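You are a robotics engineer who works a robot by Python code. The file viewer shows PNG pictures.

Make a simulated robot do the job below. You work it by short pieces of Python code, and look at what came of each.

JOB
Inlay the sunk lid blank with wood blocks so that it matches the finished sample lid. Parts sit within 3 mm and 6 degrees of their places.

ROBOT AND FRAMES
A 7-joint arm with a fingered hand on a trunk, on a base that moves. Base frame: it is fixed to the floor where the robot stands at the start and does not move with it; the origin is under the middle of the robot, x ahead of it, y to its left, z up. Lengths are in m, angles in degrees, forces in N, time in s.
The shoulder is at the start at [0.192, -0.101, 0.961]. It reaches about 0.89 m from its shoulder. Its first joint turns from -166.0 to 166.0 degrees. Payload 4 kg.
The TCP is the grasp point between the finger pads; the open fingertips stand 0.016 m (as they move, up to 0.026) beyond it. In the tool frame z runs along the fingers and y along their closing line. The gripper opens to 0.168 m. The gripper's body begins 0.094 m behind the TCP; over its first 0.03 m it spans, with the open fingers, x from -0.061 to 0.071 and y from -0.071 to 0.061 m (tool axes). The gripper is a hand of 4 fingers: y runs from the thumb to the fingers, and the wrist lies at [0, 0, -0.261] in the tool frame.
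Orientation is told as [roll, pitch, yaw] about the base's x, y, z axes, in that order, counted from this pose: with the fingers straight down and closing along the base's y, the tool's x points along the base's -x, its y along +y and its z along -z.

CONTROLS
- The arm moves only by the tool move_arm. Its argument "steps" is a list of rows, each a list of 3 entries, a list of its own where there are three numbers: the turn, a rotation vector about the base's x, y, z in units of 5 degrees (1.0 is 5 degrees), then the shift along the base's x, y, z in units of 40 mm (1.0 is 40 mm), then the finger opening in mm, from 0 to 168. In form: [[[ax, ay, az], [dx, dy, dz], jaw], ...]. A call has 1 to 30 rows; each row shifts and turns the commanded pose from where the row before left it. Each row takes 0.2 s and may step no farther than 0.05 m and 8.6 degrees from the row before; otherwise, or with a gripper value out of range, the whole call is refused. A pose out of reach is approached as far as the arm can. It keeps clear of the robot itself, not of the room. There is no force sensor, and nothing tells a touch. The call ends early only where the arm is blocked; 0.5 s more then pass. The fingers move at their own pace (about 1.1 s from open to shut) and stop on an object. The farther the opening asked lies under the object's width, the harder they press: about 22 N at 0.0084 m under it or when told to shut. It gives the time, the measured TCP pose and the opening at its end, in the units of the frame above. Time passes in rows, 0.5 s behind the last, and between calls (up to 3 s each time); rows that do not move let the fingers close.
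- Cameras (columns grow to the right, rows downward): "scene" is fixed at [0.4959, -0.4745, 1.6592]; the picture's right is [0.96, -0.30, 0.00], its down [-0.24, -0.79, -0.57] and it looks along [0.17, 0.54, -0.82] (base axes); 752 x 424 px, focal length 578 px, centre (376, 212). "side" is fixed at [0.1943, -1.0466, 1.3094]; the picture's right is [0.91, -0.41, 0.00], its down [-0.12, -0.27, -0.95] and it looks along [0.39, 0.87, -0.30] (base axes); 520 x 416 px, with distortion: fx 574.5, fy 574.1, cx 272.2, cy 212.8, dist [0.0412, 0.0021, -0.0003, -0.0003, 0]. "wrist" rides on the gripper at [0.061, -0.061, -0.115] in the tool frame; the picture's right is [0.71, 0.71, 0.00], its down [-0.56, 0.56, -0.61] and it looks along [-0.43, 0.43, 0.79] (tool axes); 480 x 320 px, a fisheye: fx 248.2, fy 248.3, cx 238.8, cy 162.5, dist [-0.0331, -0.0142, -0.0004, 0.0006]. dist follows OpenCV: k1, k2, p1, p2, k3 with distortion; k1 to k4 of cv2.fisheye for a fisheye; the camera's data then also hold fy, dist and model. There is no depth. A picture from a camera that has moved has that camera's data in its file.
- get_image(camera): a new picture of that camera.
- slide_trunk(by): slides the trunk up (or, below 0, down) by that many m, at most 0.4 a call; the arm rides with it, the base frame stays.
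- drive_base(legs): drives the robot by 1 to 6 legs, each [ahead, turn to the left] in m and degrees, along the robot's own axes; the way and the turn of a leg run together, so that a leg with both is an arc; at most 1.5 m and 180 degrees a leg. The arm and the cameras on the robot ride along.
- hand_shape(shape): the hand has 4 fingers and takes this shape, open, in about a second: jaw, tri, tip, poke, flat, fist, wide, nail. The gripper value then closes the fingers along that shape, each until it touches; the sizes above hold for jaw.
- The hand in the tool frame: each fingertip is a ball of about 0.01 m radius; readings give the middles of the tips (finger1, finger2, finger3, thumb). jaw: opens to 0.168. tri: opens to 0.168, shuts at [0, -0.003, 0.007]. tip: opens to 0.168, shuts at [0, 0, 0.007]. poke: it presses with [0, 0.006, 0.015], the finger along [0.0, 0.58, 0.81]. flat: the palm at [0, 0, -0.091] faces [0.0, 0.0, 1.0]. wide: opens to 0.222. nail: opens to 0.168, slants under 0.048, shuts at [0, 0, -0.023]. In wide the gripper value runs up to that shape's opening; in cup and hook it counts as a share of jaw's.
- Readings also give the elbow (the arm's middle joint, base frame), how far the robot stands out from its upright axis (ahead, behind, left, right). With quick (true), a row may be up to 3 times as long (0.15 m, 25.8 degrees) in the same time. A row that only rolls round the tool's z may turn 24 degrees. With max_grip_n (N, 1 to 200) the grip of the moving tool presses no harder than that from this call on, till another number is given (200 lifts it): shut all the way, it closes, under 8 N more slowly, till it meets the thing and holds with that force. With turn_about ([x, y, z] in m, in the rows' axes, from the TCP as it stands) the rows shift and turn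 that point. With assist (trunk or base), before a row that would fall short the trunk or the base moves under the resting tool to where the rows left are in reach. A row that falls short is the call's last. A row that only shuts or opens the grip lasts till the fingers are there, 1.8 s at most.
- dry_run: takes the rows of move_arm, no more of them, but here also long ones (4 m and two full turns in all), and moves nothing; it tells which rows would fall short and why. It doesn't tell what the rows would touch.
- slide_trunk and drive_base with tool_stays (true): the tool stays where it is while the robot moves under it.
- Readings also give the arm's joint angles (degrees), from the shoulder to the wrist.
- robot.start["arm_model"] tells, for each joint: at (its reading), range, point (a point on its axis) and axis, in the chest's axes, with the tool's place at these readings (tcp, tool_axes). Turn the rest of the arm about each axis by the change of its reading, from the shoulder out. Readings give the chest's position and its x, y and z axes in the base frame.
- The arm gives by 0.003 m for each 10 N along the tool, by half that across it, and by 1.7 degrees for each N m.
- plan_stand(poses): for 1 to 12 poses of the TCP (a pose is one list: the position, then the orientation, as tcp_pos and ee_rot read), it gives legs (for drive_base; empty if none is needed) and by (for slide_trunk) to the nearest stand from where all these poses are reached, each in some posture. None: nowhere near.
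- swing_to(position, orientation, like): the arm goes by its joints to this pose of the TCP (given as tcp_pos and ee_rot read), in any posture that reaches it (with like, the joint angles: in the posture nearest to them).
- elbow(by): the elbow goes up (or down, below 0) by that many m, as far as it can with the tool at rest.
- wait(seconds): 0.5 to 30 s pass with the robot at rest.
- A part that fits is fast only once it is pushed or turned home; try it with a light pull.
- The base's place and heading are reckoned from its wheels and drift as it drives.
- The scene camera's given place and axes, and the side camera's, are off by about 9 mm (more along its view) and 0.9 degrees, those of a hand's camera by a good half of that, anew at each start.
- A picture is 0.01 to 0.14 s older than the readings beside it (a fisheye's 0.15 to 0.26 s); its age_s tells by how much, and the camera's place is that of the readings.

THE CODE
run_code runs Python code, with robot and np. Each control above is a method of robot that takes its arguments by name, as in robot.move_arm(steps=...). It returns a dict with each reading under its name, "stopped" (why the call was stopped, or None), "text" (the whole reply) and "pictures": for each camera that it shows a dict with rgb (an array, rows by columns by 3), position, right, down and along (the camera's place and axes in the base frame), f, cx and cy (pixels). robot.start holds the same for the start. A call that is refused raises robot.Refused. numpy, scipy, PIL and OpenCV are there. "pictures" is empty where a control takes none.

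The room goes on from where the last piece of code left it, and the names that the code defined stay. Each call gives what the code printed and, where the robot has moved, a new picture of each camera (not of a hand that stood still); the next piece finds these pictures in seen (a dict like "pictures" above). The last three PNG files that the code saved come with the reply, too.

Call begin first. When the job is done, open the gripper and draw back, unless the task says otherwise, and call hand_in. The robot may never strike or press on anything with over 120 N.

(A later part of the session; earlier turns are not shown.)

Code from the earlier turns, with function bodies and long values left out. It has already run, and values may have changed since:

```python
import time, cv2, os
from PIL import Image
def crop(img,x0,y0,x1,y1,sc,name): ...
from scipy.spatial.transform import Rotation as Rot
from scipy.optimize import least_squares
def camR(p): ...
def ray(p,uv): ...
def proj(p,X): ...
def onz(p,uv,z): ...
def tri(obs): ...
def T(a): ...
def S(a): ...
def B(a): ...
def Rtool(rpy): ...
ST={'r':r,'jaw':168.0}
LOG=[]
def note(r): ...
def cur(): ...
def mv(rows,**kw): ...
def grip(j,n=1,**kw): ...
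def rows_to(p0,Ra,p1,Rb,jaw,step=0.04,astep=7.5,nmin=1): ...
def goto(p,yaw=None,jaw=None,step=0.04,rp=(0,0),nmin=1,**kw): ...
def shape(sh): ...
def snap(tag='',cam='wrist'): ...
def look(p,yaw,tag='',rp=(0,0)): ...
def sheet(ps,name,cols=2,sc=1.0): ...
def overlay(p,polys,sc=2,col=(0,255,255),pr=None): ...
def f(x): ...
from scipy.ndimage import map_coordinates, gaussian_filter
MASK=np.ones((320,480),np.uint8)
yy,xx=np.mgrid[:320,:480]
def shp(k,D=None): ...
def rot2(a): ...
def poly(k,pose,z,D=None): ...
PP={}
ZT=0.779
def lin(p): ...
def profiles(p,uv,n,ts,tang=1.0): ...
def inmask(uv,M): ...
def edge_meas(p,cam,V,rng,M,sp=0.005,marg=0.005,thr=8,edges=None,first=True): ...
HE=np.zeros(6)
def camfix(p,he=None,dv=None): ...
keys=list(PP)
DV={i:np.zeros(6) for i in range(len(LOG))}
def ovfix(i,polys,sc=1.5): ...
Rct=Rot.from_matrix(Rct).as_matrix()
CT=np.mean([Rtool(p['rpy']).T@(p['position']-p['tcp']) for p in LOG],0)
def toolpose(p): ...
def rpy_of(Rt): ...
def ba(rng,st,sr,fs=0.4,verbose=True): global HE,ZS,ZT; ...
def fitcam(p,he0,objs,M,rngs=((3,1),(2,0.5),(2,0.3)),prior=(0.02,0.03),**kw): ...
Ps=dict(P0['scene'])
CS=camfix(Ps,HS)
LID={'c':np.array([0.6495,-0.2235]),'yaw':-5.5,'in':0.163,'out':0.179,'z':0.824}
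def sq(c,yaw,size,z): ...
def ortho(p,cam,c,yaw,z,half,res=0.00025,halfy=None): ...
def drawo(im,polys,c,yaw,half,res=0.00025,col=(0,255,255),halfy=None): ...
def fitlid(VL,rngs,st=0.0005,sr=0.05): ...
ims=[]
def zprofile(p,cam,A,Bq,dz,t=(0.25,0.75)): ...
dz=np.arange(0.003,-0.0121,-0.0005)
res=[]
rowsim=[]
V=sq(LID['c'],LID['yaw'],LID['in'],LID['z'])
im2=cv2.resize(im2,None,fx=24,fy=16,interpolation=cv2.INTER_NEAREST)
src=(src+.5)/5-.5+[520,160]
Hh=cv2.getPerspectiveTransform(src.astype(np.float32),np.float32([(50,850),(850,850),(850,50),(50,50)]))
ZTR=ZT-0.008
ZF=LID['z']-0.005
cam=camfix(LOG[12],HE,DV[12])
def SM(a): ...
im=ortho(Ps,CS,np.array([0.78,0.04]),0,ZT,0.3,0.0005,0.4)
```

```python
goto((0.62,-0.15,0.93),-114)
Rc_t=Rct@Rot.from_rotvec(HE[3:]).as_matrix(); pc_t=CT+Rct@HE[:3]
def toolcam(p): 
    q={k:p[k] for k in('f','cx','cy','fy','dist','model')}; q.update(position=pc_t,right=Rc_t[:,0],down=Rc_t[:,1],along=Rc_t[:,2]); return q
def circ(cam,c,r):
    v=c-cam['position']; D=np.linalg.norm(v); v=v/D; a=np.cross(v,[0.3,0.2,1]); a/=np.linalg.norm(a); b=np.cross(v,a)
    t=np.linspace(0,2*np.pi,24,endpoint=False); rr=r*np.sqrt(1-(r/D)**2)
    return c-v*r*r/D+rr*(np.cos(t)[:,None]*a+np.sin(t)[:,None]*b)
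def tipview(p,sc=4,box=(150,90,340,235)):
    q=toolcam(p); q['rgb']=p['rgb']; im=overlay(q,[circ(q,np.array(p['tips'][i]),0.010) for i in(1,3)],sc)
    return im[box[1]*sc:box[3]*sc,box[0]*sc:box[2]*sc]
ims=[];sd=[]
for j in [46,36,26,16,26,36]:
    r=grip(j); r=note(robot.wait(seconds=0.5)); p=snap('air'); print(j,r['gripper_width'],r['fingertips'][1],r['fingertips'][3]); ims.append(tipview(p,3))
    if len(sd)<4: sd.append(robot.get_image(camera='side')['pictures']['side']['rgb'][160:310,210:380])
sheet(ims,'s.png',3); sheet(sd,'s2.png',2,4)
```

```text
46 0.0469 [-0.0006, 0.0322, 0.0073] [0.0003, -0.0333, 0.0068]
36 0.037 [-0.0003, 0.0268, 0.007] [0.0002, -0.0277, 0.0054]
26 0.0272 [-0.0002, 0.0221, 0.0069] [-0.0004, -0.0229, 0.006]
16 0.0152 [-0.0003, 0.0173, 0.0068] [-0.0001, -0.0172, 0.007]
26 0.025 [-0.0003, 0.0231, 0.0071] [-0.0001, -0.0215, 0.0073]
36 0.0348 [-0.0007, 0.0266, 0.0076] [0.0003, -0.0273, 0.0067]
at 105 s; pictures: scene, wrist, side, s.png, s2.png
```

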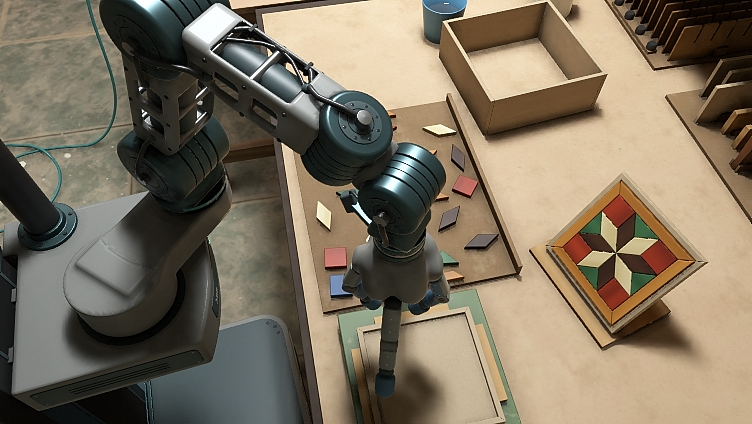

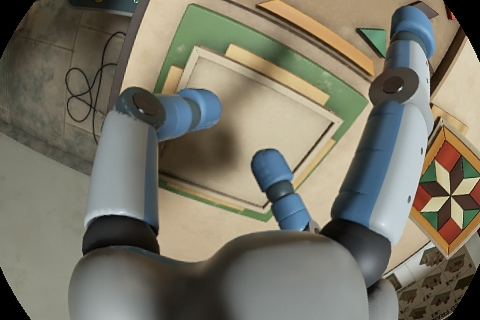

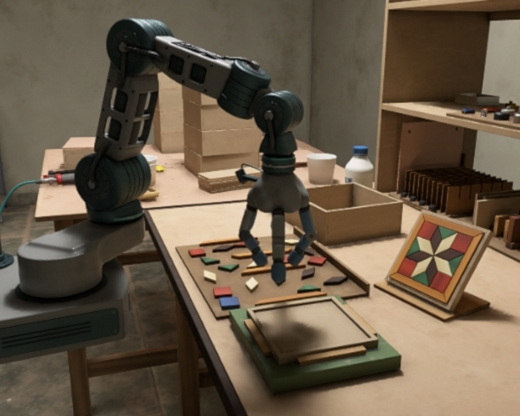

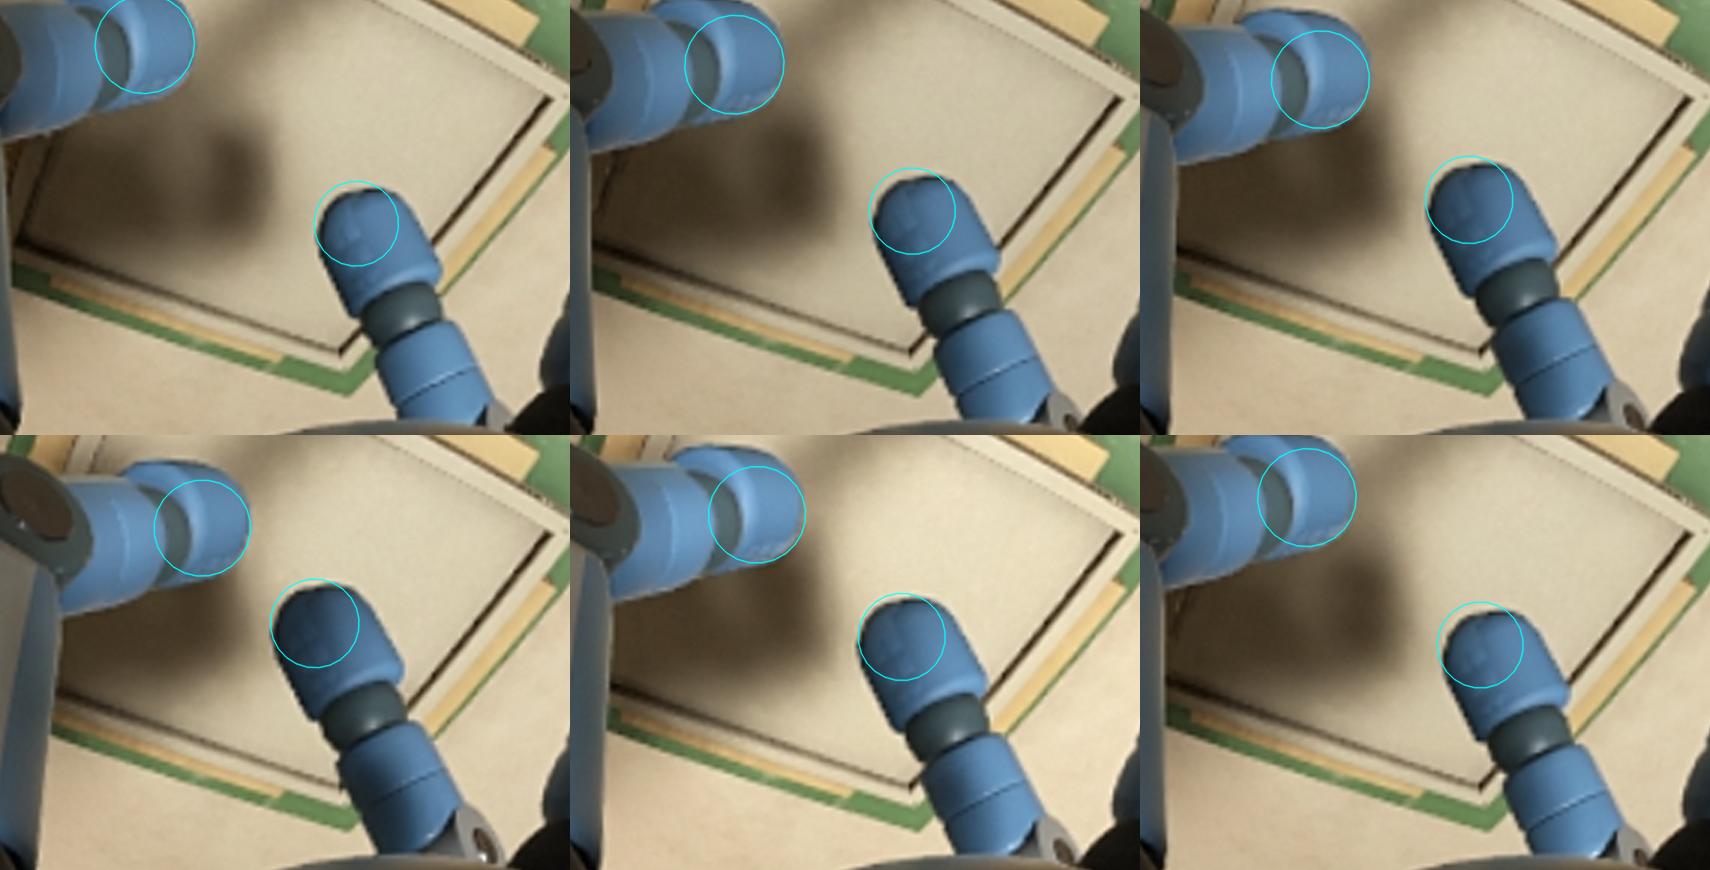

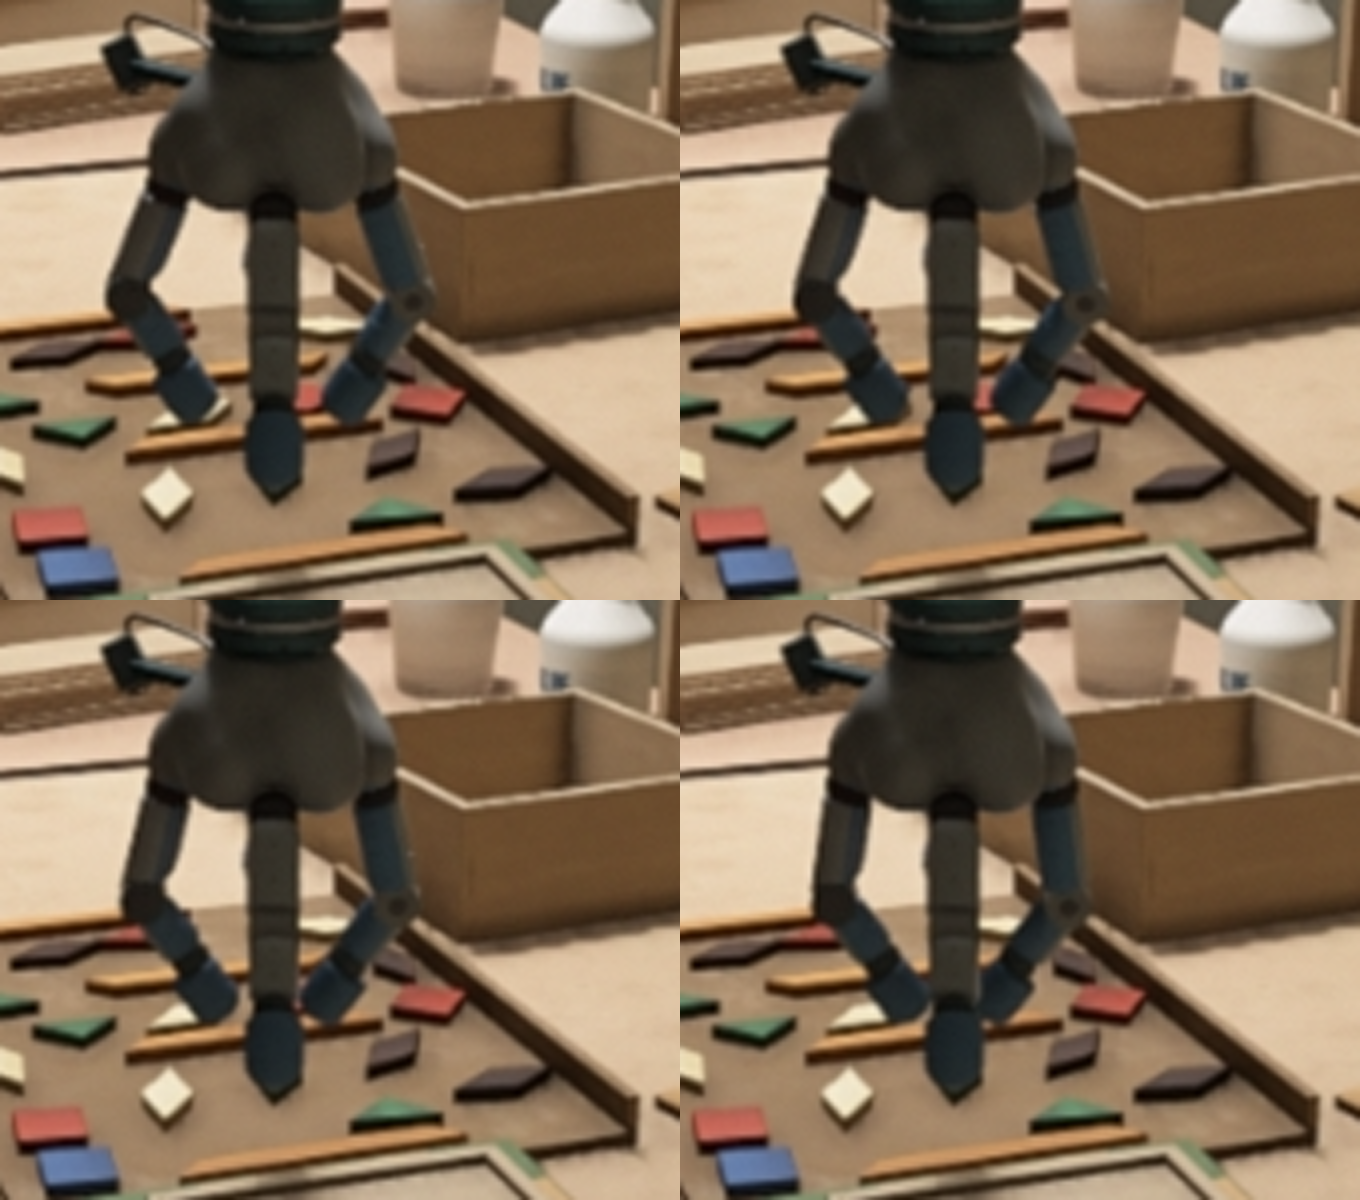

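```python
def finger_pts(tip):
    tip=np.array(tip,float); rr=np.hypot(tip[0],tip[1]); u=np.array([tip[0],tip[1],0])/max(rr,1e-9)
    return u,rr
DIRS=[np.array([1.,0,0]),np.array([0,1.,0]),np.array([-1.,0,0]),np.array([0,-1.,0])]
def finger_balls(tips,idx=(0,1,2,3)):
    out=[]
    for i in idx:
        tip=np.array(tips[i]); u=DIRS[i]; b=u*0.05+[0,0,-0.1]; l1,l2=0.061,0.0595
        d=tip-b; D=min(np.linalg.norm(d),l1+l2-1e-5); e=d/np.linalg.norm(d); n=u-e*(u@e); n/=np.linalg.norm(n)
        a=(l1*l1-l2*l2+D*D)/(2*D); m=b+e*a+n*np.sqrt(max(l1*l1-a*a,0))
        for t in np.linspace(0,1,8): out.append((b+(m-b)*t,0.0115))
        for t in np.linspace(0,0.7,8): out.append((m+(tip-m)*t,0.0105))
        for t,rr in((0.78,0.0125),(0.88,0.0118),(1,0.0103)): out.append((m+(tip-m)*t,rr))
    return out
BASEM=np.ones((320,480),np.uint8)
cv2.fillPoly(BASEM,[np.array([(0,245),(70,245),(80,215),(160,215),(165,250),(205,255),(240,230),(290,226),(320,215),(400,215),(480,226),(480,320),(0,320)],np.int32)],0)
BASEM[np.hypot(xx-238.8,yy-162.5)>240]=0
def fmask(p,dil=2):
    M=np.zeros((320,480),np.uint8); q=toolcam(p)
    for c,rr in finger_balls(p['tips']):
        uv=proj(q,circ(q,c,rr)); cv2.fillPoly(M,[np.round(uv).astype(np.int32)],1)
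    M=cv2.dilate(M,cv2.getStructuringElement(cv2.MORPH_ELLIPSE,(2*dil+1,2*dil+1)))
    return (BASEM*(1-M)).astype(np.uint8)
def rimpolys(): return [sq(LID['c'],LID['yaw'],LID['in'],LID['z'])[::-1],sq(LID['c'],LID['yaw'],LID['out'],LID['z'])]
def locate(p,objs,M=None,rngs=((2.5,0.7),(1.5,0.3)),st=0.0006,sr=0.05,sp=0.004):
    M=fmask(p) if M is None else M; dv=np.zeros(6)
    for rng,fs in rngs:
        cam=camfix(p,HE,dv); X=[];U=[];Nn=[]
        for V in objs:
            for e,t,u,n,g in edge_meas(p,cam,V,rng,M,sp=sp): X.append(V[e]*(1-t)+V[(e+1)%len(V)]*t);U.append(u);Nn.append(n)
        if len(X)<5: break
        X,U,Nn=map(np.array,(X,U,Nn))
        def f(d):
            res=((proj(camfix(p,HE,d),X)-U)*Nn).sum(1); res=np.sign(res)*fs*np.sqrt(np.log1p((res/fs)**2))/0.6
            return np.r_[res,d[:3]/st,d[3:]/np.radians(sr)]
        so=least_squares(f,dv,x_scale=0.001,max_nfev=15); dv=so.x; p['nloc']=len(X); p['eloc']=np.median(np.abs(so.fun[:len(X)]))*.6
    p['dv']=dv; cam=camfix(p,HE,dv); p['C']=cam
    Rt=camR(cam)@Rc_t.T; p['Rt']=Rt; p['t']=cam['position']-Rt@pc_t
    return p
goto((0.65,-0.22,0.87),-135)
def rel(d,dyaw=0,n=1,jaw=None,drp=(0,0),**kw):
    return mv([[[drp[0]/5/n,drp[1]/5/n,float(dyaw)/5/n],list(map(float,np.array(d)/0.04/n)),float(ST['jaw'] if jaw is None else jaw)]]*n,**kw)
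prev=None
for d in [(0,0,0),(0,0,0),(1,0,0),(1,0,0),(-1,0,0),(-1,0,0),(0,1,0),(0,1,0),(0,-.5,0),(0,-.5,0),(0,-.5,0),(0,0,-1),(0,0,-1),(0,0,1),(3,0,0),(-3,0,0),(0,0,-10),(0,0,10)]:
    r=rel(np.array(d)/1000); p=snap('test'); locate(p,rimpolys())
    if prev is not None: print(d,'vis',np.round((p['t']-prev['t'])*1000,2),'dv',np.round(p['dv'][:3]*1000,2),'read',np.round((p['tcp']-p['t'])*1000,1),rpy_of(p['Rt']).round(2),p['nloc'],round(p['eloc'],2))
    prev=p
im=p['rgb'].copy(); im[fmask(p)==0]//=2; sheet([im],'s.png',1,2)
```

```text
(0, 0, 0) vis [-0.05  0.25  0.15] dv [ 0.2  -0.05  0.33] read [-0.5  0.1 -0.9] [   0.27    0.34 -135.04] 214 0.15
(1, 0, 0) vis [ 0.74 -0.    0.81] dv [-0.02 -0.86  0.43] read [-0.7  0.  -0.9] [   0.28    0.35 -134.95] 215 0.16
(1, 0, 0) vis [ 0.13 -0.9  -0.09] dv [-0.73  0.68 -0.95] read [-0.3 -0.5  0.9] [   0.28    0.46 -135.04] 216 0.15
(-1, 0, 0) vis [ 0.95 -0.56  0.82] dv [1.67 0.48 0.03] read [-2.4 -0.7  0.4] [   0.29    0.44 -134.99] 210 0.16
(-1, 0, 0) vis [-0.95  0.46 -0.02] dv [-0.04 -0.32 -1.02] read [-1.6 -1.  -0.4] [   0.33    0.45 -134.94] 213 0.16
(0, 1, 0) vis [-1.37 -0.55  0.33] dv [-0.07  0.06 -1.88] read [-2.   0.3  0.4] [   0.32    0.34 -135.04] 211 0.16
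(0, 1, 0) vis [-0.86  0.43  0.59] dv [ 0.06 -1.44 -0.04] read [-0.1  1.1  0.1] [   0.35    0.33 -135.06] 210 0.17
(0, -0.5, 0) vis [ 0.49  0.78 -0.35] dv [ 0.21 -0.21  1.22] read [-1.8 -1.4  0.6] [   0.3     0.38 -135.04] 211 0.15
(0, -0.5, 0) vis [-0.35 -0.89  0.01] dv [-0.12 -1.05  1.2 ] read [-1.5 -0.5  0.6] [   0.31    0.37 -135.04] 209 0.15
(0, -0.5, 0) vis [ 0.01 -0.07 -0.16] dv [-0.9   1.38  1.23] read [ 0.5 -1.6  0.2] [   0.36    0.41 -134.93] 212 0.17
(0, 0, -1) vis [ 0.56 -1.12 -0.06] dv [-0.39  0.33  1.12] read [-0.  -0.4  0.3] [   0.4     0.4  -134.93] 204 0.16
(0, 0, -1) vis [ 0.18 -0.07  0.02] dv [ 0.15 -0.32  0.99] read [-0.8 -0.5 -1.4] [   0.31    0.36 -134.91] 203 0.18
(0, 0, 1) vis [-0.16  0.08 -0.8 ] dv [ 0.07 -0.48 -0.85] read [ 0.3 -0.   0.7] [   0.35    0.36 -135.01] 205 0.17
(3, 0, 0) vis [1.42 0.75 0.55] dv [-1.01 -1.28  1.04] read [ 0.3  1.1 -1. ] [   0.32    0.37 -134.99] 209 0.16
(-3, 0, 0) vis [-0.27  0.31 -0.  ] dv [ 1.22  0.27 -0.1 ] read [-1.2 -0.4 -0.7] [   0.4     0.42 -135.05] 210 0.17
(0, 0, -10) vis [-1.    0.07 -9.97] dv [-0.23  0.21 -0.95] read [-1.   1.1 -0.9] [   0.34    0.38 -134.98] 204 0.14
(0, 0, 10) vis [-0.83 -0.03  8.42] dv [ 0.35  0.5  -1.04] read [ 0.  -0.  -0.3] [   0.38    0.4  -134.98] 214 0.16
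at 115 s; pictures: scene, wrist, side, s.png
```

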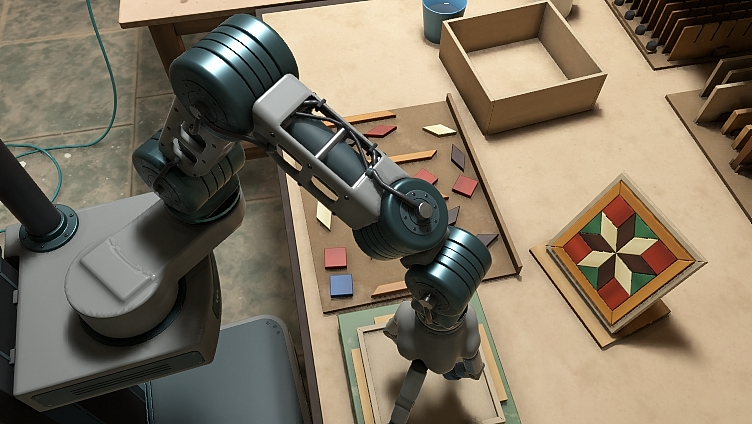

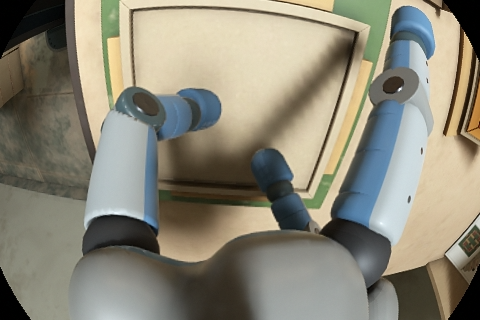

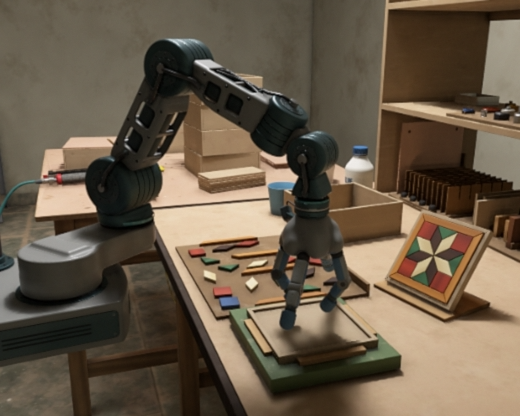

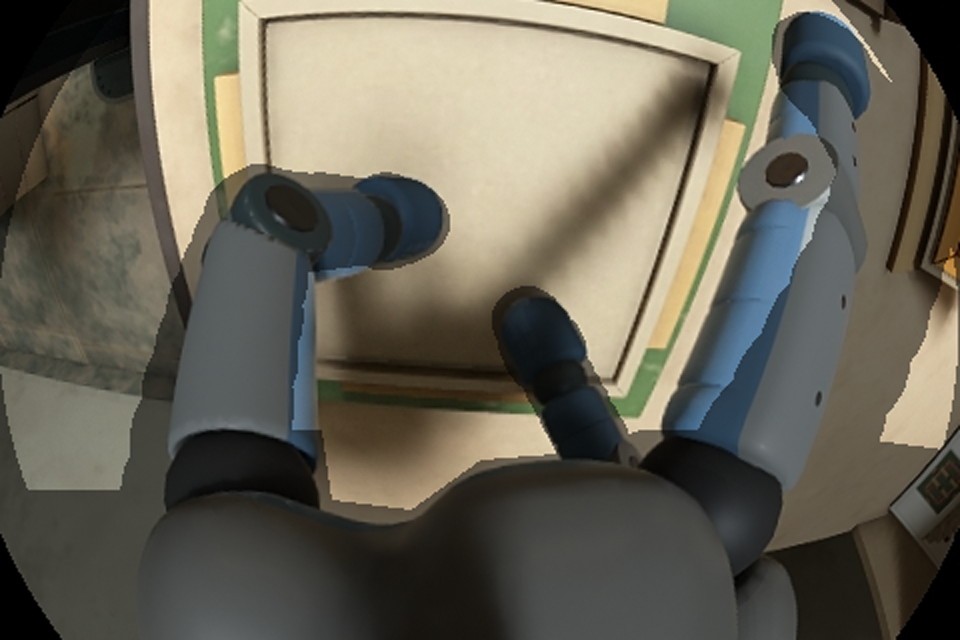

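```python
def finger_balls(tips,idx=(0,1,2,3)):
    out=[]
    for i in idx:
        tip=np.array(tips[i]); u=DIRS[i]; b=u*0.043+[0,0,-0.098]; l1,l2=0.061,0.059
        d=tip-b; D=min(np.linalg.norm(d),l1+l2-1e-5); e=d/np.linalg.norm(d); n=u-e*(u@e); n/=np.linalg.norm(n)
        a=(l1*l1-l2*l2+D*D)/(2*D); m=b+e*a+n*np.sqrt(max(l1*l1-a*a,0))
        for t in np.linspace(0,1,10): out.append((b+(m-b)*t,0.0115))
        for t in np.linspace(0,0.7,8): out.append((m+(tip-m)*t,0.0105))
        for t,rr in((0.78,0.0125),(0.88,0.0115),(1,0.0098)): out.append((m+(tip-m)*t,rr))
    return out
def L(tag='test',objs=None):
    p=snap(tag); return locate(p,objs or rimpolys(),st=0.001)
p0=L(); 
def show(lbl):
    p=L(); print(lbl,np.round((p['t']-p0['t'])*1000,2),rpy_of(p['Rt']).round(2),ST['r']['time_s']); return p
show('same')
for i in range(2): note(robot.wait(seconds=2)); show('wait')
rel((0.002,0,0)); show('+2x')
for i in range(3): note(robot.wait(seconds=1)); show('wait')
rel((-0.002,0,0)); show('-2x')
for i in range(2): note(robot.wait(seconds=1)); show('wait')
def hop(d,h=0.015,dyaw=0):
    d=np.array(d,float); j=float(ST['jaw'])
    rows=[[[0,0,dyaw/5],[d[0]/.04,d[1]/.04,(h+d[2])/.04],j],[[0,0,0],[0,0,0],j]]+[[[0,0,0],[0,0,-h/3/.04],j]]*3
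    return mv(rows)
c=np.zeros(3)
for d in [(0,0,0),(0,0,0),(0,0,0),(1,0,0),(1,0,0),(-1,0,0),(0,1,0),(0,1,0),(0,-1,0),(0,0,-1),(-1,-1,1)]:
    hop(np.array(d)/1000); c+=d; note(robot.wait(seconds=0.5)); show(f'hop {c}')
```

```text
same [ 0.   -0.   -0.01] [   0.39    0.38 -134.98] 115.0
wait [ 0.6  -0.03  0.77] [   0.37    0.4  -134.98] 117.0
wait [ 0.62 -0.03  0.78] [   0.37    0.4  -134.97] 119.0
+2x [ 1.76 -0.22  0.67] [   0.28    0.36 -134.97] 119.6
wait [ 2.28 -0.41  0.65] [   0.3     0.37 -134.98] 120.6
wait [ 2.28 -0.42  0.64] [   0.29    0.37 -134.98] 121.6
wait [ 2.28 -0.42  0.66] [   0.29    0.37 -134.97] 122.6
-2x [ 1.62 -0.35  1.31] [   0.27    0.38 -134.96] 123.0
wait [ 0.14 -0.75  1.57] [   0.25    0.36 -134.98] 124.0
wait [ 0.16 -0.75  1.59] [   0.25    0.36 -134.98] 125.0
hop [0. 0. 0.] [ 0.43 -0.93  1.97] [   0.25    0.36 -134.98] 127.0
hop [0. 0. 0.] [ 1.14 -0.92  1.6 ] [   0.26    0.35 -135.04] 129.0
hop [0. 0. 0.] [-0.1  -0.48  1.21] [   0.4     0.39 -135.  ] 130.9
hop [1. 0. 0.] [ 2.79 -1.25  1.76] [   0.31    0.31 -134.97] 132.8
hop [2. 0. 0.] [ 1.75 -0.72  1.7 ] [   0.28    0.42 -135.02] 134.6
hop [1. 0. 0.] [ 1.51 -1.4   1.92] [  -0.09    0.19 -135.05] 136.6
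hop [1. 1. 0.] [ 0.92 -0.61  1.86] [   0.06    0.14 -135.03] 138.5
hop [1. 2. 0.] [ 1.08 -0.11  2.25] [   0.07    0.15 -135.04] 140.4
hop [1. 1. 0.] [ 1.43 -0.3   1.74] [   0.07    0.14 -135.03] 142.4
hop [ 1.  1. -1.] [ 0.46 -0.35  0.79] [   0.06    0.13 -134.97] 144.4
hop [0. 0. 0.] [ 0.89 -1.06  2.52] [   0.05    0.05 -135.03] 146.3
at 146 s; pictures: scene, wrist, side
```

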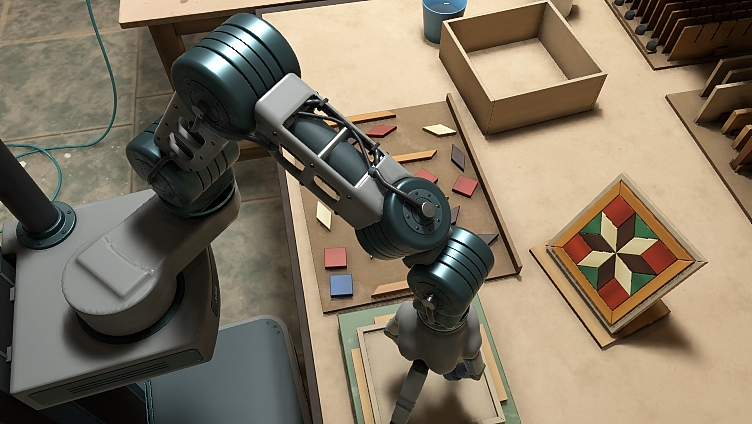

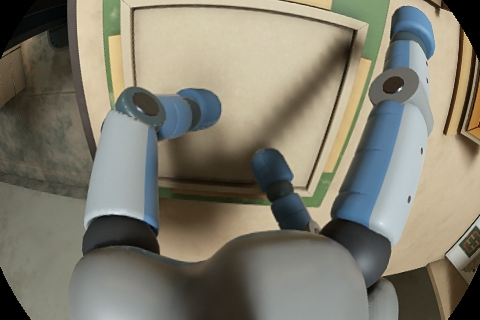

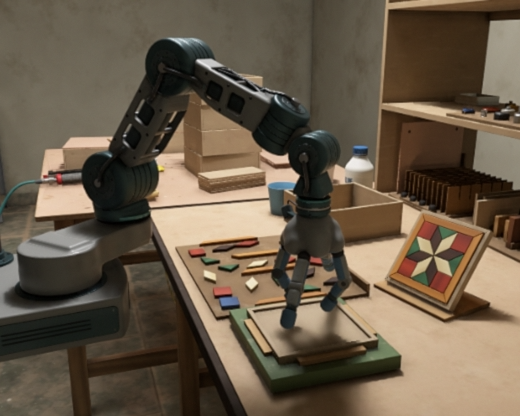

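```python
def W(t=0.7): return note(robot.wait(seconds=t))
p=L(); tg=p['t']+[0.003,-0.002,-0.002]
for i in range(16):
    if i==8: tg=tg+[-0.002,0.003,0.001]
    e=tg-p['t']; rel(e); W(); q=L(); print(np.round(e*1000,2),'moved',np.round((q['t']-p['t'])*1000,2),'err',np.round((q['t']-tg)*1000,2),rpy_of(q['Rt']).round(2),ST['r']['joint angles']); p=q
```

```text
[ 3. -2. -2.] moved [ 3.   -2.48 -3.34] err [ 0.   -0.48 -1.34] [   0.03    0.05 -134.92] [-35.8, 86.8, 28.7, 95.6, -0.2, 55.7, -5.8]
[-0.    0.48  1.34] moved [-0.61  1.31  0.98] err [-0.6   0.84 -0.37] [  -0.01    0.07 -134.97] [-35.9, 86.9, 28.4, 95.9, -0.2, 55.8, -5.7]
[ 0.6  -0.84  0.37] moved [-0.4  -1.02  0.06] err [-1.   -0.18 -0.31] [  -0.01    0.2  -134.99] [-35.8, 86.9, 28.5, 95.8, -0.2, 55.8, -5.9]
[1.   0.18 0.31] moved [ 2.03 -0.5  -0.16] err [ 1.03 -0.68 -0.47] [  -0.05    0.07 -134.98] [-35.6, 86.6, 28.7, 95.4, -0.2, 55.9, -5.7]
[-1.03  0.68  0.47] moved [-1.04  0.38  1.  ] err [-0.02 -0.31  0.53] [   0.01    0.14 -135.02] [-35.7, 86.7, 28.5, 95.6, -0.2, 56.0, -5.8]
[ 0.02  0.31 -0.53] moved [-0.54  0.61 -0.67] err [-0.56  0.3  -0.13] [  -0.1     0.09 -134.97] [-35.8, 86.9, 28.4, 95.8, -0.2, 55.8, -5.8]
[ 0.56 -0.3   0.13] moved [ 0.8  -0.31 -0.05] err [ 0.24 -0.   -0.18] [  -0.02    0.17 -134.97] [-35.7, 86.7, 28.5, 95.7, -0.2, 55.9, -5.7]
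[-0.24  0.    0.18] moved [-0.01  0.06  0.89] err [0.23 0.06 0.71] [   0.04    0.13 -134.95] [-35.7, 86.6, 28.4, 95.6, -0.2, 56.0, -5.7]
[-2.23  2.94  0.29] moved [-2.29  2.76  0.08] err [-0.06 -0.18 -0.21] [  -0.01    0.24 -135.02] [-36.1, 87.1, 27.9, 96.4, -0.2, 55.7, -5.7]
[0.06 0.18 0.21] moved [0.43 0.98 0.85] err [0.37 0.8  0.64] [  -0.03    0.19 -135.01] [-36.2, 87.1, 27.8, 96.4, -0.2, 55.8, -5.6]
[-0.37 -0.8  -0.64] moved [-0.41 -1.18 -0.79] err [-0.04 -0.38 -0.15] [   0.05    0.11 -134.98] [-36.1, 87.1, 27.9, 96.4, -0.2, 55.8, -5.7]
[0.04 0.38 0.15] moved [-0.05  0.06 -0.99] err [-0.09 -0.32 -1.13] [   0.06    0.16 -135.  ] [-36.1, 87.1, 28.0, 96.4, -0.2, 55.6, -5.7]
[0.09 0.32 1.13] moved [ 0.18 -0.05  0.96] err [ 0.1  -0.36 -0.17] [  -0.04    0.13 -135.01] [-36.1, 87.0, 27.9, 96.4, -0.2, 55.7, -5.7]
[-0.1   0.36  0.17] moved [-1.04  0.41  0.86] err [-0.95  0.04  0.69] [   0.07    0.13 -134.95] [-36.1, 87.2, 27.7, 96.5, -0.2, 55.8, -5.8]
[ 0.95 -0.04 -0.69] moved [ 0.95 -0.25 -0.01] err [ 0.   -0.21  0.68] [   0.09    0.14 -134.94] [-36.0, 87.0, 27.8, 96.4, -0.2, 55.9, -5.7]
[-0.    0.21 -0.68] moved [ 0.07  0.03 -1.05] err [ 0.07 -0.18 -0.37] [   0.03    0.17 -135.05] [-36.0, 87.0, 27.9, 96.4, -0.2, 55.7, -5.7]
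at 165 s; pictures: scene, wrist, side
```

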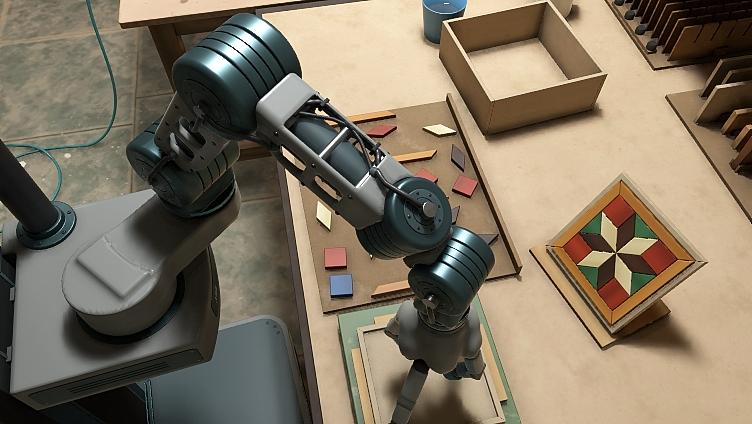

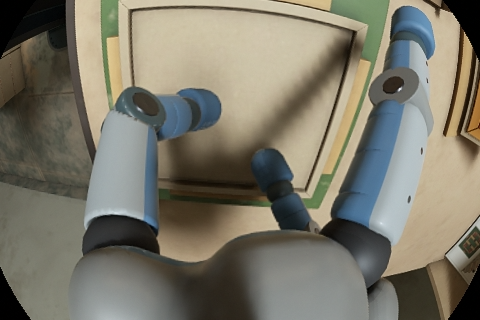

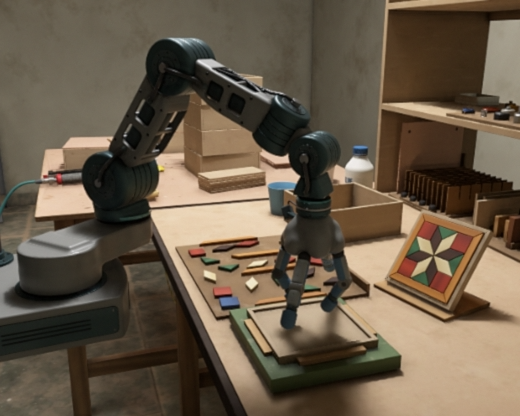

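```python
grip(26); W()
def blue(p):
    a=p['rgb'].astype(np.float32); return np.clip(((a[...,2]-a[...,0])/(a.sum(2)+20)+0.02)/0.12,0,1)
def tipshift(p,ref):
    out=[]
    for i in (3,1):
        c=np.round(proj(toolcam(ref),ref['tips'][i])[0]).astype(int); sl=np.s_[c[1]-24:c[1]+24,c[0]-24:c[0]+24]
        A=cv2.GaussianBlur(blue(ref),(0,0),1.2)[sl]; Bm=cv2.GaussianBlur(blue(p),(0,0),1.2)[sl]
        try: _,M=cv2.findTransformECC(A,Bm,np.eye(2,3,dtype=np.float32),cv2.MOTION_TRANSLATION,(3,50,1e-5),None,1); out+=list(M[:,2])
        except Exception: out+=[np.nan]*2
    return np.round(out,2)
p=L(); rel(np.array([0.65,-0.222,0.842])-p['t'],n=3); W(); ref=L()
for z in [0.840,0.8385,0.837,0.836,0.835,0.834,0.833]:
    p=L(); rel([0,0,z-p['t'][2]]); W(); p=L(); sh=tipshift(p,ref)
    print(z,p['t'],sh,p['tips'][1],p['tips'][3],p['jaw'])
    if np.nanmax(np.abs(sh))>2.0: break
rel([0,0,0.03],n=2); W(); p=L(); print(tipshift(p,ref))
```

```text
0.84 [ 0.65   -0.2211  0.8409] [-0.03 -0.02 -0.    0.02] [-0.0001, 0.0217, 0.0061] [0.0004, -0.0222, 0.007] 0.0255
0.8385 [ 0.65   -0.221   0.8378] [0.01 0.01 0.1  0.02] [-0.0001, 0.0217, 0.0061] [0.0004, -0.0222, 0.007] 0.0255
0.837 [ 0.6499 -0.221   0.8366] [ 0.04  0.02  0.04 -0.02] [-0.0001, 0.0217, 0.0061] [0.0004, -0.0222, 0.007] 0.0255
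0.836 [ 0.6499 -0.221   0.8366] [0.06 0.02 0.07 0.01] [-0.0001, 0.0217, 0.0061] [0.0004, -0.0222, 0.007] 0.0255
0.835 [ 0.6499 -0.221   0.8356] [ 0.03  0.02  0.06 -0.05] [-0.0001, 0.0217, 0.0061] [0.0004, -0.0222, 0.007] 0.0255
0.834 [ 0.6497 -0.2208  0.8349] [ 0.29  0.36  0.04 -0.04] [-0.0001, 0.0217, 0.0061] [-0.0005, -0.0221, 0.0057] 0.0268
0.833 [ 0.6498 -0.2209  0.8347] [ 0.12  0.29 -0.03 -0.04] [-0.0005, 0.0219, 0.0054] [0.0, -0.0227, 0.0063] 0.0262
[-0.74 -0.3   0.82  0.31]
at 179 s; pictures: scene, wrist, side
```

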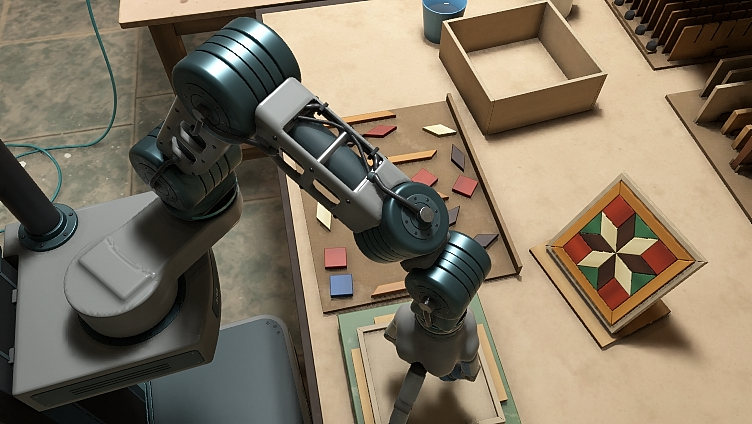

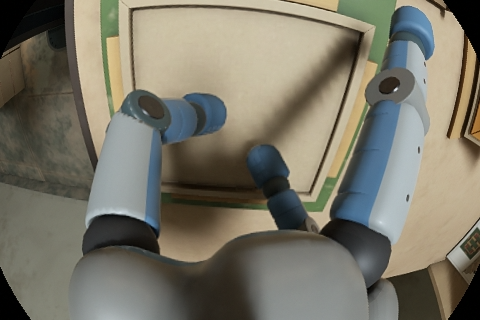

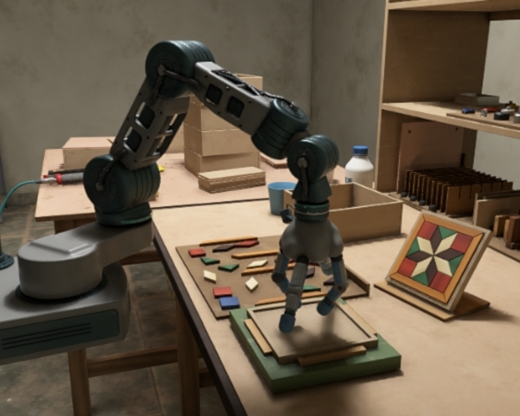

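```python
TIP=0.0148; H=0.008
ONTRAY=set(keys); PLACED={}
def zof(k): return ZF+H if k in PLACED else ZT
def traypolys(excl=(),near=None): return [poly(k,PP[k],ZT) for k in ONTRAY if k not in excl and (near is None or np.linalg.norm(PP[k][:2]-near[:2])<0.17)]
def pdist(P,V):
    """signed 2d distance of points to convex ccw polygon"""
    P=np.atleast_2d(P)[:,:2]; V=V[:,:2]; A=V; D=np.roll(V,-1,0)-V
    t=np.clip(((P[:,None]-A)*D).sum(2)/(D*D).sum(1),0,1); d=np.linalg.norm(P[:,None]-A-t[...,None]*D,axis=2).min(1)
    ins=((D[:,0]*(P[:,None,1]-A[:,1])-D[:,1]*(P[:,None,0]-A[:,0]))>0).all(1)
    return np.where(ins,-d,d)
def P2(l): return np.array(l,float)
FIX={'rail':(P2([(0.860,-0.099),(0.868,-0.099),(0.900,0.325),(0.891,0.325)]),0.808),'box':(P2([(0.930,0.205),(1.2,0.2),(1.2,0.48),(0.925,0.48)]),0.885),
'sample0':(P2([(0.895,-0.057),(0.928,-0.26),(1.07,-0.24),(1.04,-0.035)]),0.797),'sample1':(P2([(0.91,-0.06),(0.94,-0.25),(1.07,-0.24),(1.04,-0.035)]),0.83),'sample2':(P2([(0.925,-0.056),(0.955,-0.248),(1.07,-0.24),(1.04,-0.035)]),0.87),'sample3':(P2([(0.945,-0.052),(0.975,-0.245),(1.07,-0.24),(1.04,-0.035)]),0.97),
'jig':(sq(LID['c'],LID['yaw'],0.234,0),0.813),'cleat':(sq(LID['c'],LID['yaw'],0.206,0),0.821),'lid':(sq(LID['c'],LID['yaw'],0.179,0),0.829)}
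def tips_for(j): return [[0.1215,0,-0.0095],[0,(j+19)/2000,0.0058],[-0.1215,0,-0.0095],[0,-(j+19)/2000,0.0058]]
def clear(pos,yaw,j,excl=(),n=3,skip=(),tips=None):
    Bl=finger_balls(tips or tips_for(j))+[(np.array([0.066,-0.066,-0.125]),0.025)]; Rt=Rtool([0,0,yaw])
    C=np.array([b[0] for b in Bl])@Rt.T+pos; rr=np.array([b[1] for b in Bl])-0.0008; out=[]
    ob={k:v for k,v in FIX.items() if k not in skip}; ob.update({k:(poly(k,PP[k],ZT),ZT) for k in ONTRAY if k not in excl})
    for k,(V,z) in ob.items():
        d=pdist(C,V); dz=C[:,2]-z; dd=np.where((d<0)&(dz<0),np.maximum(d,dz),np.hypot(np.maximum(d,0),np.maximum(dz,0)))-rr; out.append((round(float(dd.min())*1000,1),k))
    return sorted(out)[:n]
def T_of(pose,z):
    T_=np.eye(4); T_[:2,:2]=rot2(pose[2]); T_[:3,3]=[pose[0],pose[1],z]; return T_
def polyT(k,T_,dz=0): v=shp(k); return np.c_[v,np.full(len(v),dz)]@T_[:3,:3].T+T_[:3,3]
def pert(T_,x):
    Q=T_.copy(); Q[:3,:3]=Rot.from_rotvec(x[3:]).as_matrix()@T_[:3,:3]; Q[:3,3]+=x[:3]; return Q
def fitpiece(ps,k,T0,sz=1e-5,stilt=0.01,rngs=((4,1.5),(2.5,0.7),(1.5,0.3)),bottom=False,sp=0.002,marg=0.003,thr=6,first=True):
    if isinstance(ps,dict): ps=[ps]
    x=np.zeros(6); info={}
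    for rng,fs in rngs:
        Tc=pert(T0,x); ob=[]
        for p in ps:
            if 'M' not in p: p['M']=fmask(p)
            X=[];U=[];Nn=[]
            for dz in ([0,-H] if bottom else [0]):
                V=polyT(k,Tc,dz); Vl=polyT(k,np.eye(4),dz); ed=None
                if dz<0:
                    ed=[]
                    for e in range(len(V)):
                        d=V[(e+1)%len(V)]-V[e]; d/=np.linalg.norm(d); v=p['C']['position']-V[e]
                        if v@[d[1],-d[0],0]>0.35*v[2]: ed.append(e)
                for e,t,u,n,g in edge_meas(p,p['C'],V,min(rng,2.5) if dz<0 else rng,p['M'],sp=sp,marg=marg,thr=thr,edges=ed,first=(dz==0 and first)): X.append(Vl[e]*(1-t)+Vl[(e+1)%len(V)]*t);U.append(u);Nn.append(n)
            if X: ob.append((p,*map(np.array,(X,U,Nn))))
        if not ob: return T0,{'n':0,'e':9}
        def raw(x):
            Q=pert(T0,x); return np.concatenate([((proj(p['C'],X@Q[:3,:3].T+Q[:3,3])-U)*Nn).sum(1) for p,X,U,Nn in ob])
        def f(x):
            res=raw(x); res=np.sign(res)*fs*np.sqrt(np.log1p((res/fs)**2))/0.5
            return np.r_[res,x[:2]/0.01,x[2]/sz,x[3:5]/np.radians(stilt),x[5]/0.3]
        so=least_squares(f,x,x_scale=[.001]*3+[.03]*3,max_nfev=20); x=so.x; r_=raw(x)
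        info={'n':len(r_),'e':round(float(np.median(np.abs(r_))),2),'in':round(float((np.abs(r_)<0.6).mean()),2)}
    return pert(T0,x),info
def pose_of(T_): return np.array([T_[0,3],T_[1,3],np.degrees(np.arctan2(T_[1,0],T_[0,0]))])
def tilt_of(T_): return np.degrees(T_[:2,2]).round(1)
def wrap(a): return (a+180)%360-180
def Ttool(p): Q=np.eye(4); Q[:3,:3]=p['Rt']; Q[:3,3]=p['t']; return Q
def zoom(p,polys,c=None,sc=4,hw=(100,75)):
    q=dict(p['C']); q['rgb']=p['rgb']; im=overlay(q,polys,sc)
    u=np.round(proj(q,c)[0]).astype(int) if c is not None else np.array([239,150])
    u=np.clip(u,hw,np.array(p['rgb'].shape[1::-1])-hw)
    return im[(u[1]-hw[1])*sc:(u[1]+hw[1])*sc,(u[0]-hw[0])*sc:(u[0]+hw[0])*sc]
def moveto(p,t,yaw,n=1,jaw=None,step=0.02):
    """relative move from the located picture p to the upright pose t,yaw"""
    rv=Rot.from_matrix(Rtool([0,0,yaw])@p['Rt'].T).as_rotvec(degrees=True); d=np.array(t)-p['t']
    if np.hypot(*rv[:2])<0.25: rv[:2]=0
    n=max(n,int(np.ceil(np.linalg.norm(d)/step)),int(np.ceil(np.linalg.norm(rv)/6)))
    ST['yaw']=yaw
    return mv([[list(map(float,rv/5/n)),list(map(float,d/0.04/n)),float(ST['jaw'] if jaw is None else jaw)]]*n)
k='S2'; yaw=PP[k][2]-360
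print(clear(np.r_[PP[k][:2],0.8095],yaw,24,[k]),clear(np.r_[PP[k][:2],0.8095],yaw+180,24,[k]))
goto((0.65,-0.2,0.90),jaw=24); goto(np.r_[PP[k][:2],0.90],yaw+180); goto(np.r_[PP[k][:2],0.83]); W()
p=L('pick',traypolys([k],PP[k])); print(p['t'],p['dv'],p['nloc'],p['eloc'],ST['r']['joint angles'])
Tk,info=fitpiece(p,k,T_of(PP[k],ZT)); print(pose_of(Tk)-PP[k],info)
sheet([zoom(p,[polyT(k,Tk)],hw=(150,120),sc=3)],'s.png',1)
```

```text
[(9.8, 'D2'), (11.7, 'rail'), (12.3, 'G1')] [(9.8, 'D2'), (11.7, 'rail'), (12.3, 'G1')]
[0.7452 0.1939 0.8275] [-0.0001 -0.0006  0.0006 -0.0004 -0.0003 -0.0003] 208 0.181303233624208 [-62.8, 56.4, 32.0, 97.9, 0.1, 49.8, -77.9]
[-0.0003 -0.0002 -0.008 ] {'n': 138, 'e': 0.22, 'in': 0.96}
at 185 s; pictures: scene, wrist, side, s.png
```

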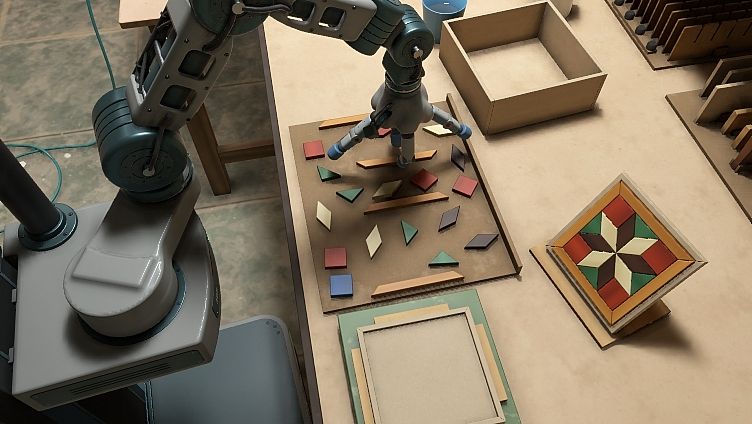

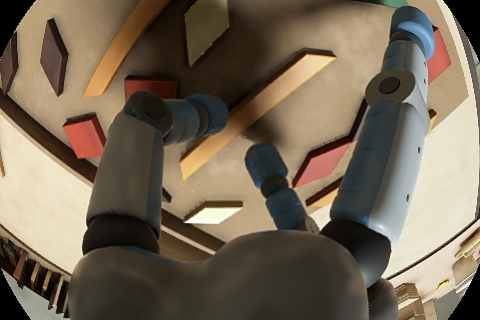

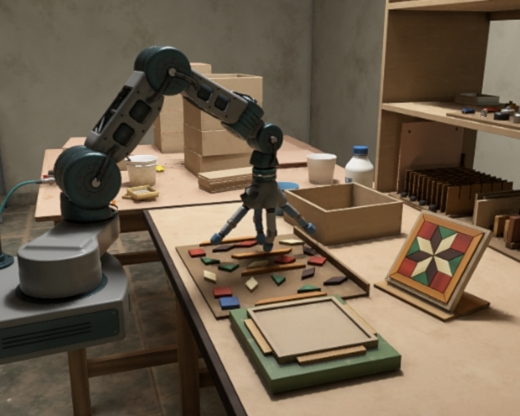

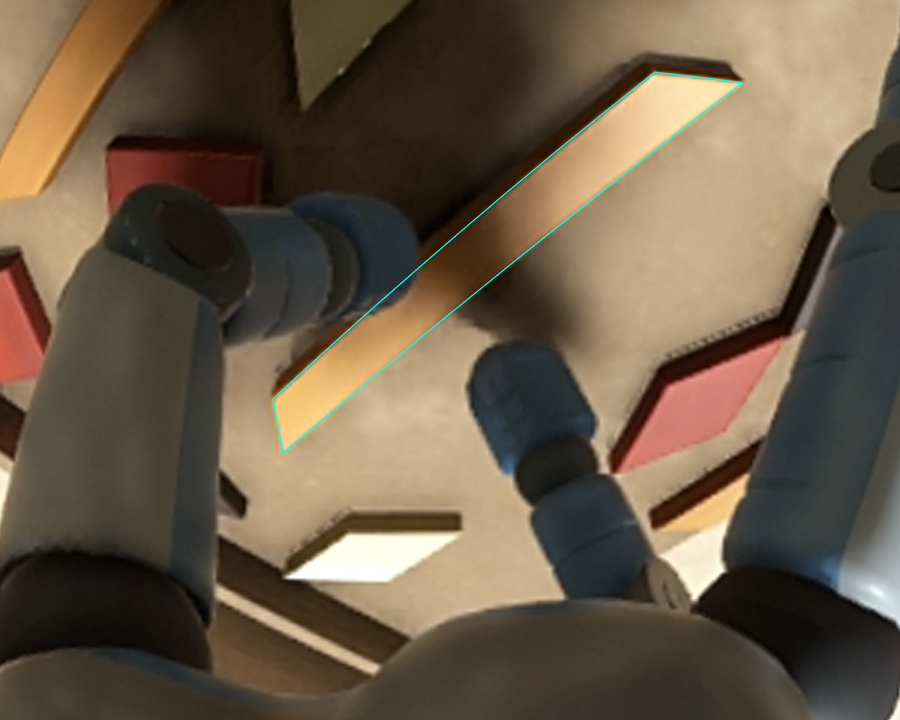

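```python
def servo(p,t,yaw,objs,tolxy=0.0006,tolz=0.0005,nmax=6,tag='servo',verbose=True):
    for i in range(nmax):
        e=np.array(t)-p['t']; ey=wrap(yaw-rpy_of(p['Rt'])[2])
        if np.hypot(*e[:2])<tolxy and abs(e[2])<tolz and abs(ey)<0.3: break
        if np.hypot(*e[:2])<tolxy*0.8 and abs(ey)<0.2: rel([0,0,e[2]],n=max(1,int(abs(e[2])/0.006)))
        else: moveto(p,t,yaw,step=0.008)
        W(); p=L(tag,objs)
    if verbose: print('servo',i,np.round((p['t']-t)*1000,2),rpy_of(p['Rt']).round(2),p['nloc'])
    return p
PP[k]=pose_of(Tk); yaw=wrap(PP[k][2]+180); objs=traypolys([k],PP[k])
p=servo(p,np.r_[PP[k][:2],0.818],yaw,objs,0.001,0.0015)
p=servo(p,np.r_[PP[k][:2],0.8095],yaw,objs)
pa=p
r=grip(0,max_grip_n=5); print(r['gripper_width'],r['fingertips']); r=W(1.0); print(r['gripper_width'],r['fingertips'])
p=L('grip',objs); print(p['t'])
Tk,info=fitpiece(p,k,T_of(PP[k],ZT)); print(pose_of(Tk)-PP[k],info)
Tk2,info=fitpiece(p,k,Tk,sz=0.003,stilt=10,bottom=True); print(pose_of(Tk2)-PP[k],Tk2[2,3],tilt_of(Tk2),info)
sheet([zoom(pa,[polyT(k,T_of(PP[k],ZT))],hw=(150,120),sc=3),zoom(p,[polyT(k,Tk)],hw=(150,120),sc=3)],'s.png',2)
```

```text
servo 3 [ 0.89  0.38 -0.19] [ 0.14  0.09 -6.14] 193
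servo 2 [-0.42  0.18  0.35] [ 0.06  0.15 -5.62] 179
0.0098 [[0.1167, 0.0002, -0.0056], [-0.0007, 0.0076, 0.004], [-0.1151, 0.0006, -0.0066], [0.0005, -0.011, 0.0045]]
0.0097 [[0.1053, 0.0002, 0.001], [-0.0007, 0.0076, 0.004], [-0.1026, 0.0006, 0.0023], [0.0005, -0.011, 0.0045]]
[0.7421 0.1964 0.8114]
[ 0.0003 -0.0001  0.0695] {'n': 113, 'e': 0.25, 'in': 0.93}
[ 0.0001 -0.002  -0.7452] 0.8043783197192348 [-1.   6.2] {'n': 131, 'e': 0.11, 'in': 0.95}
at 194 s; pictures: scene, wrist, side, s.png
```

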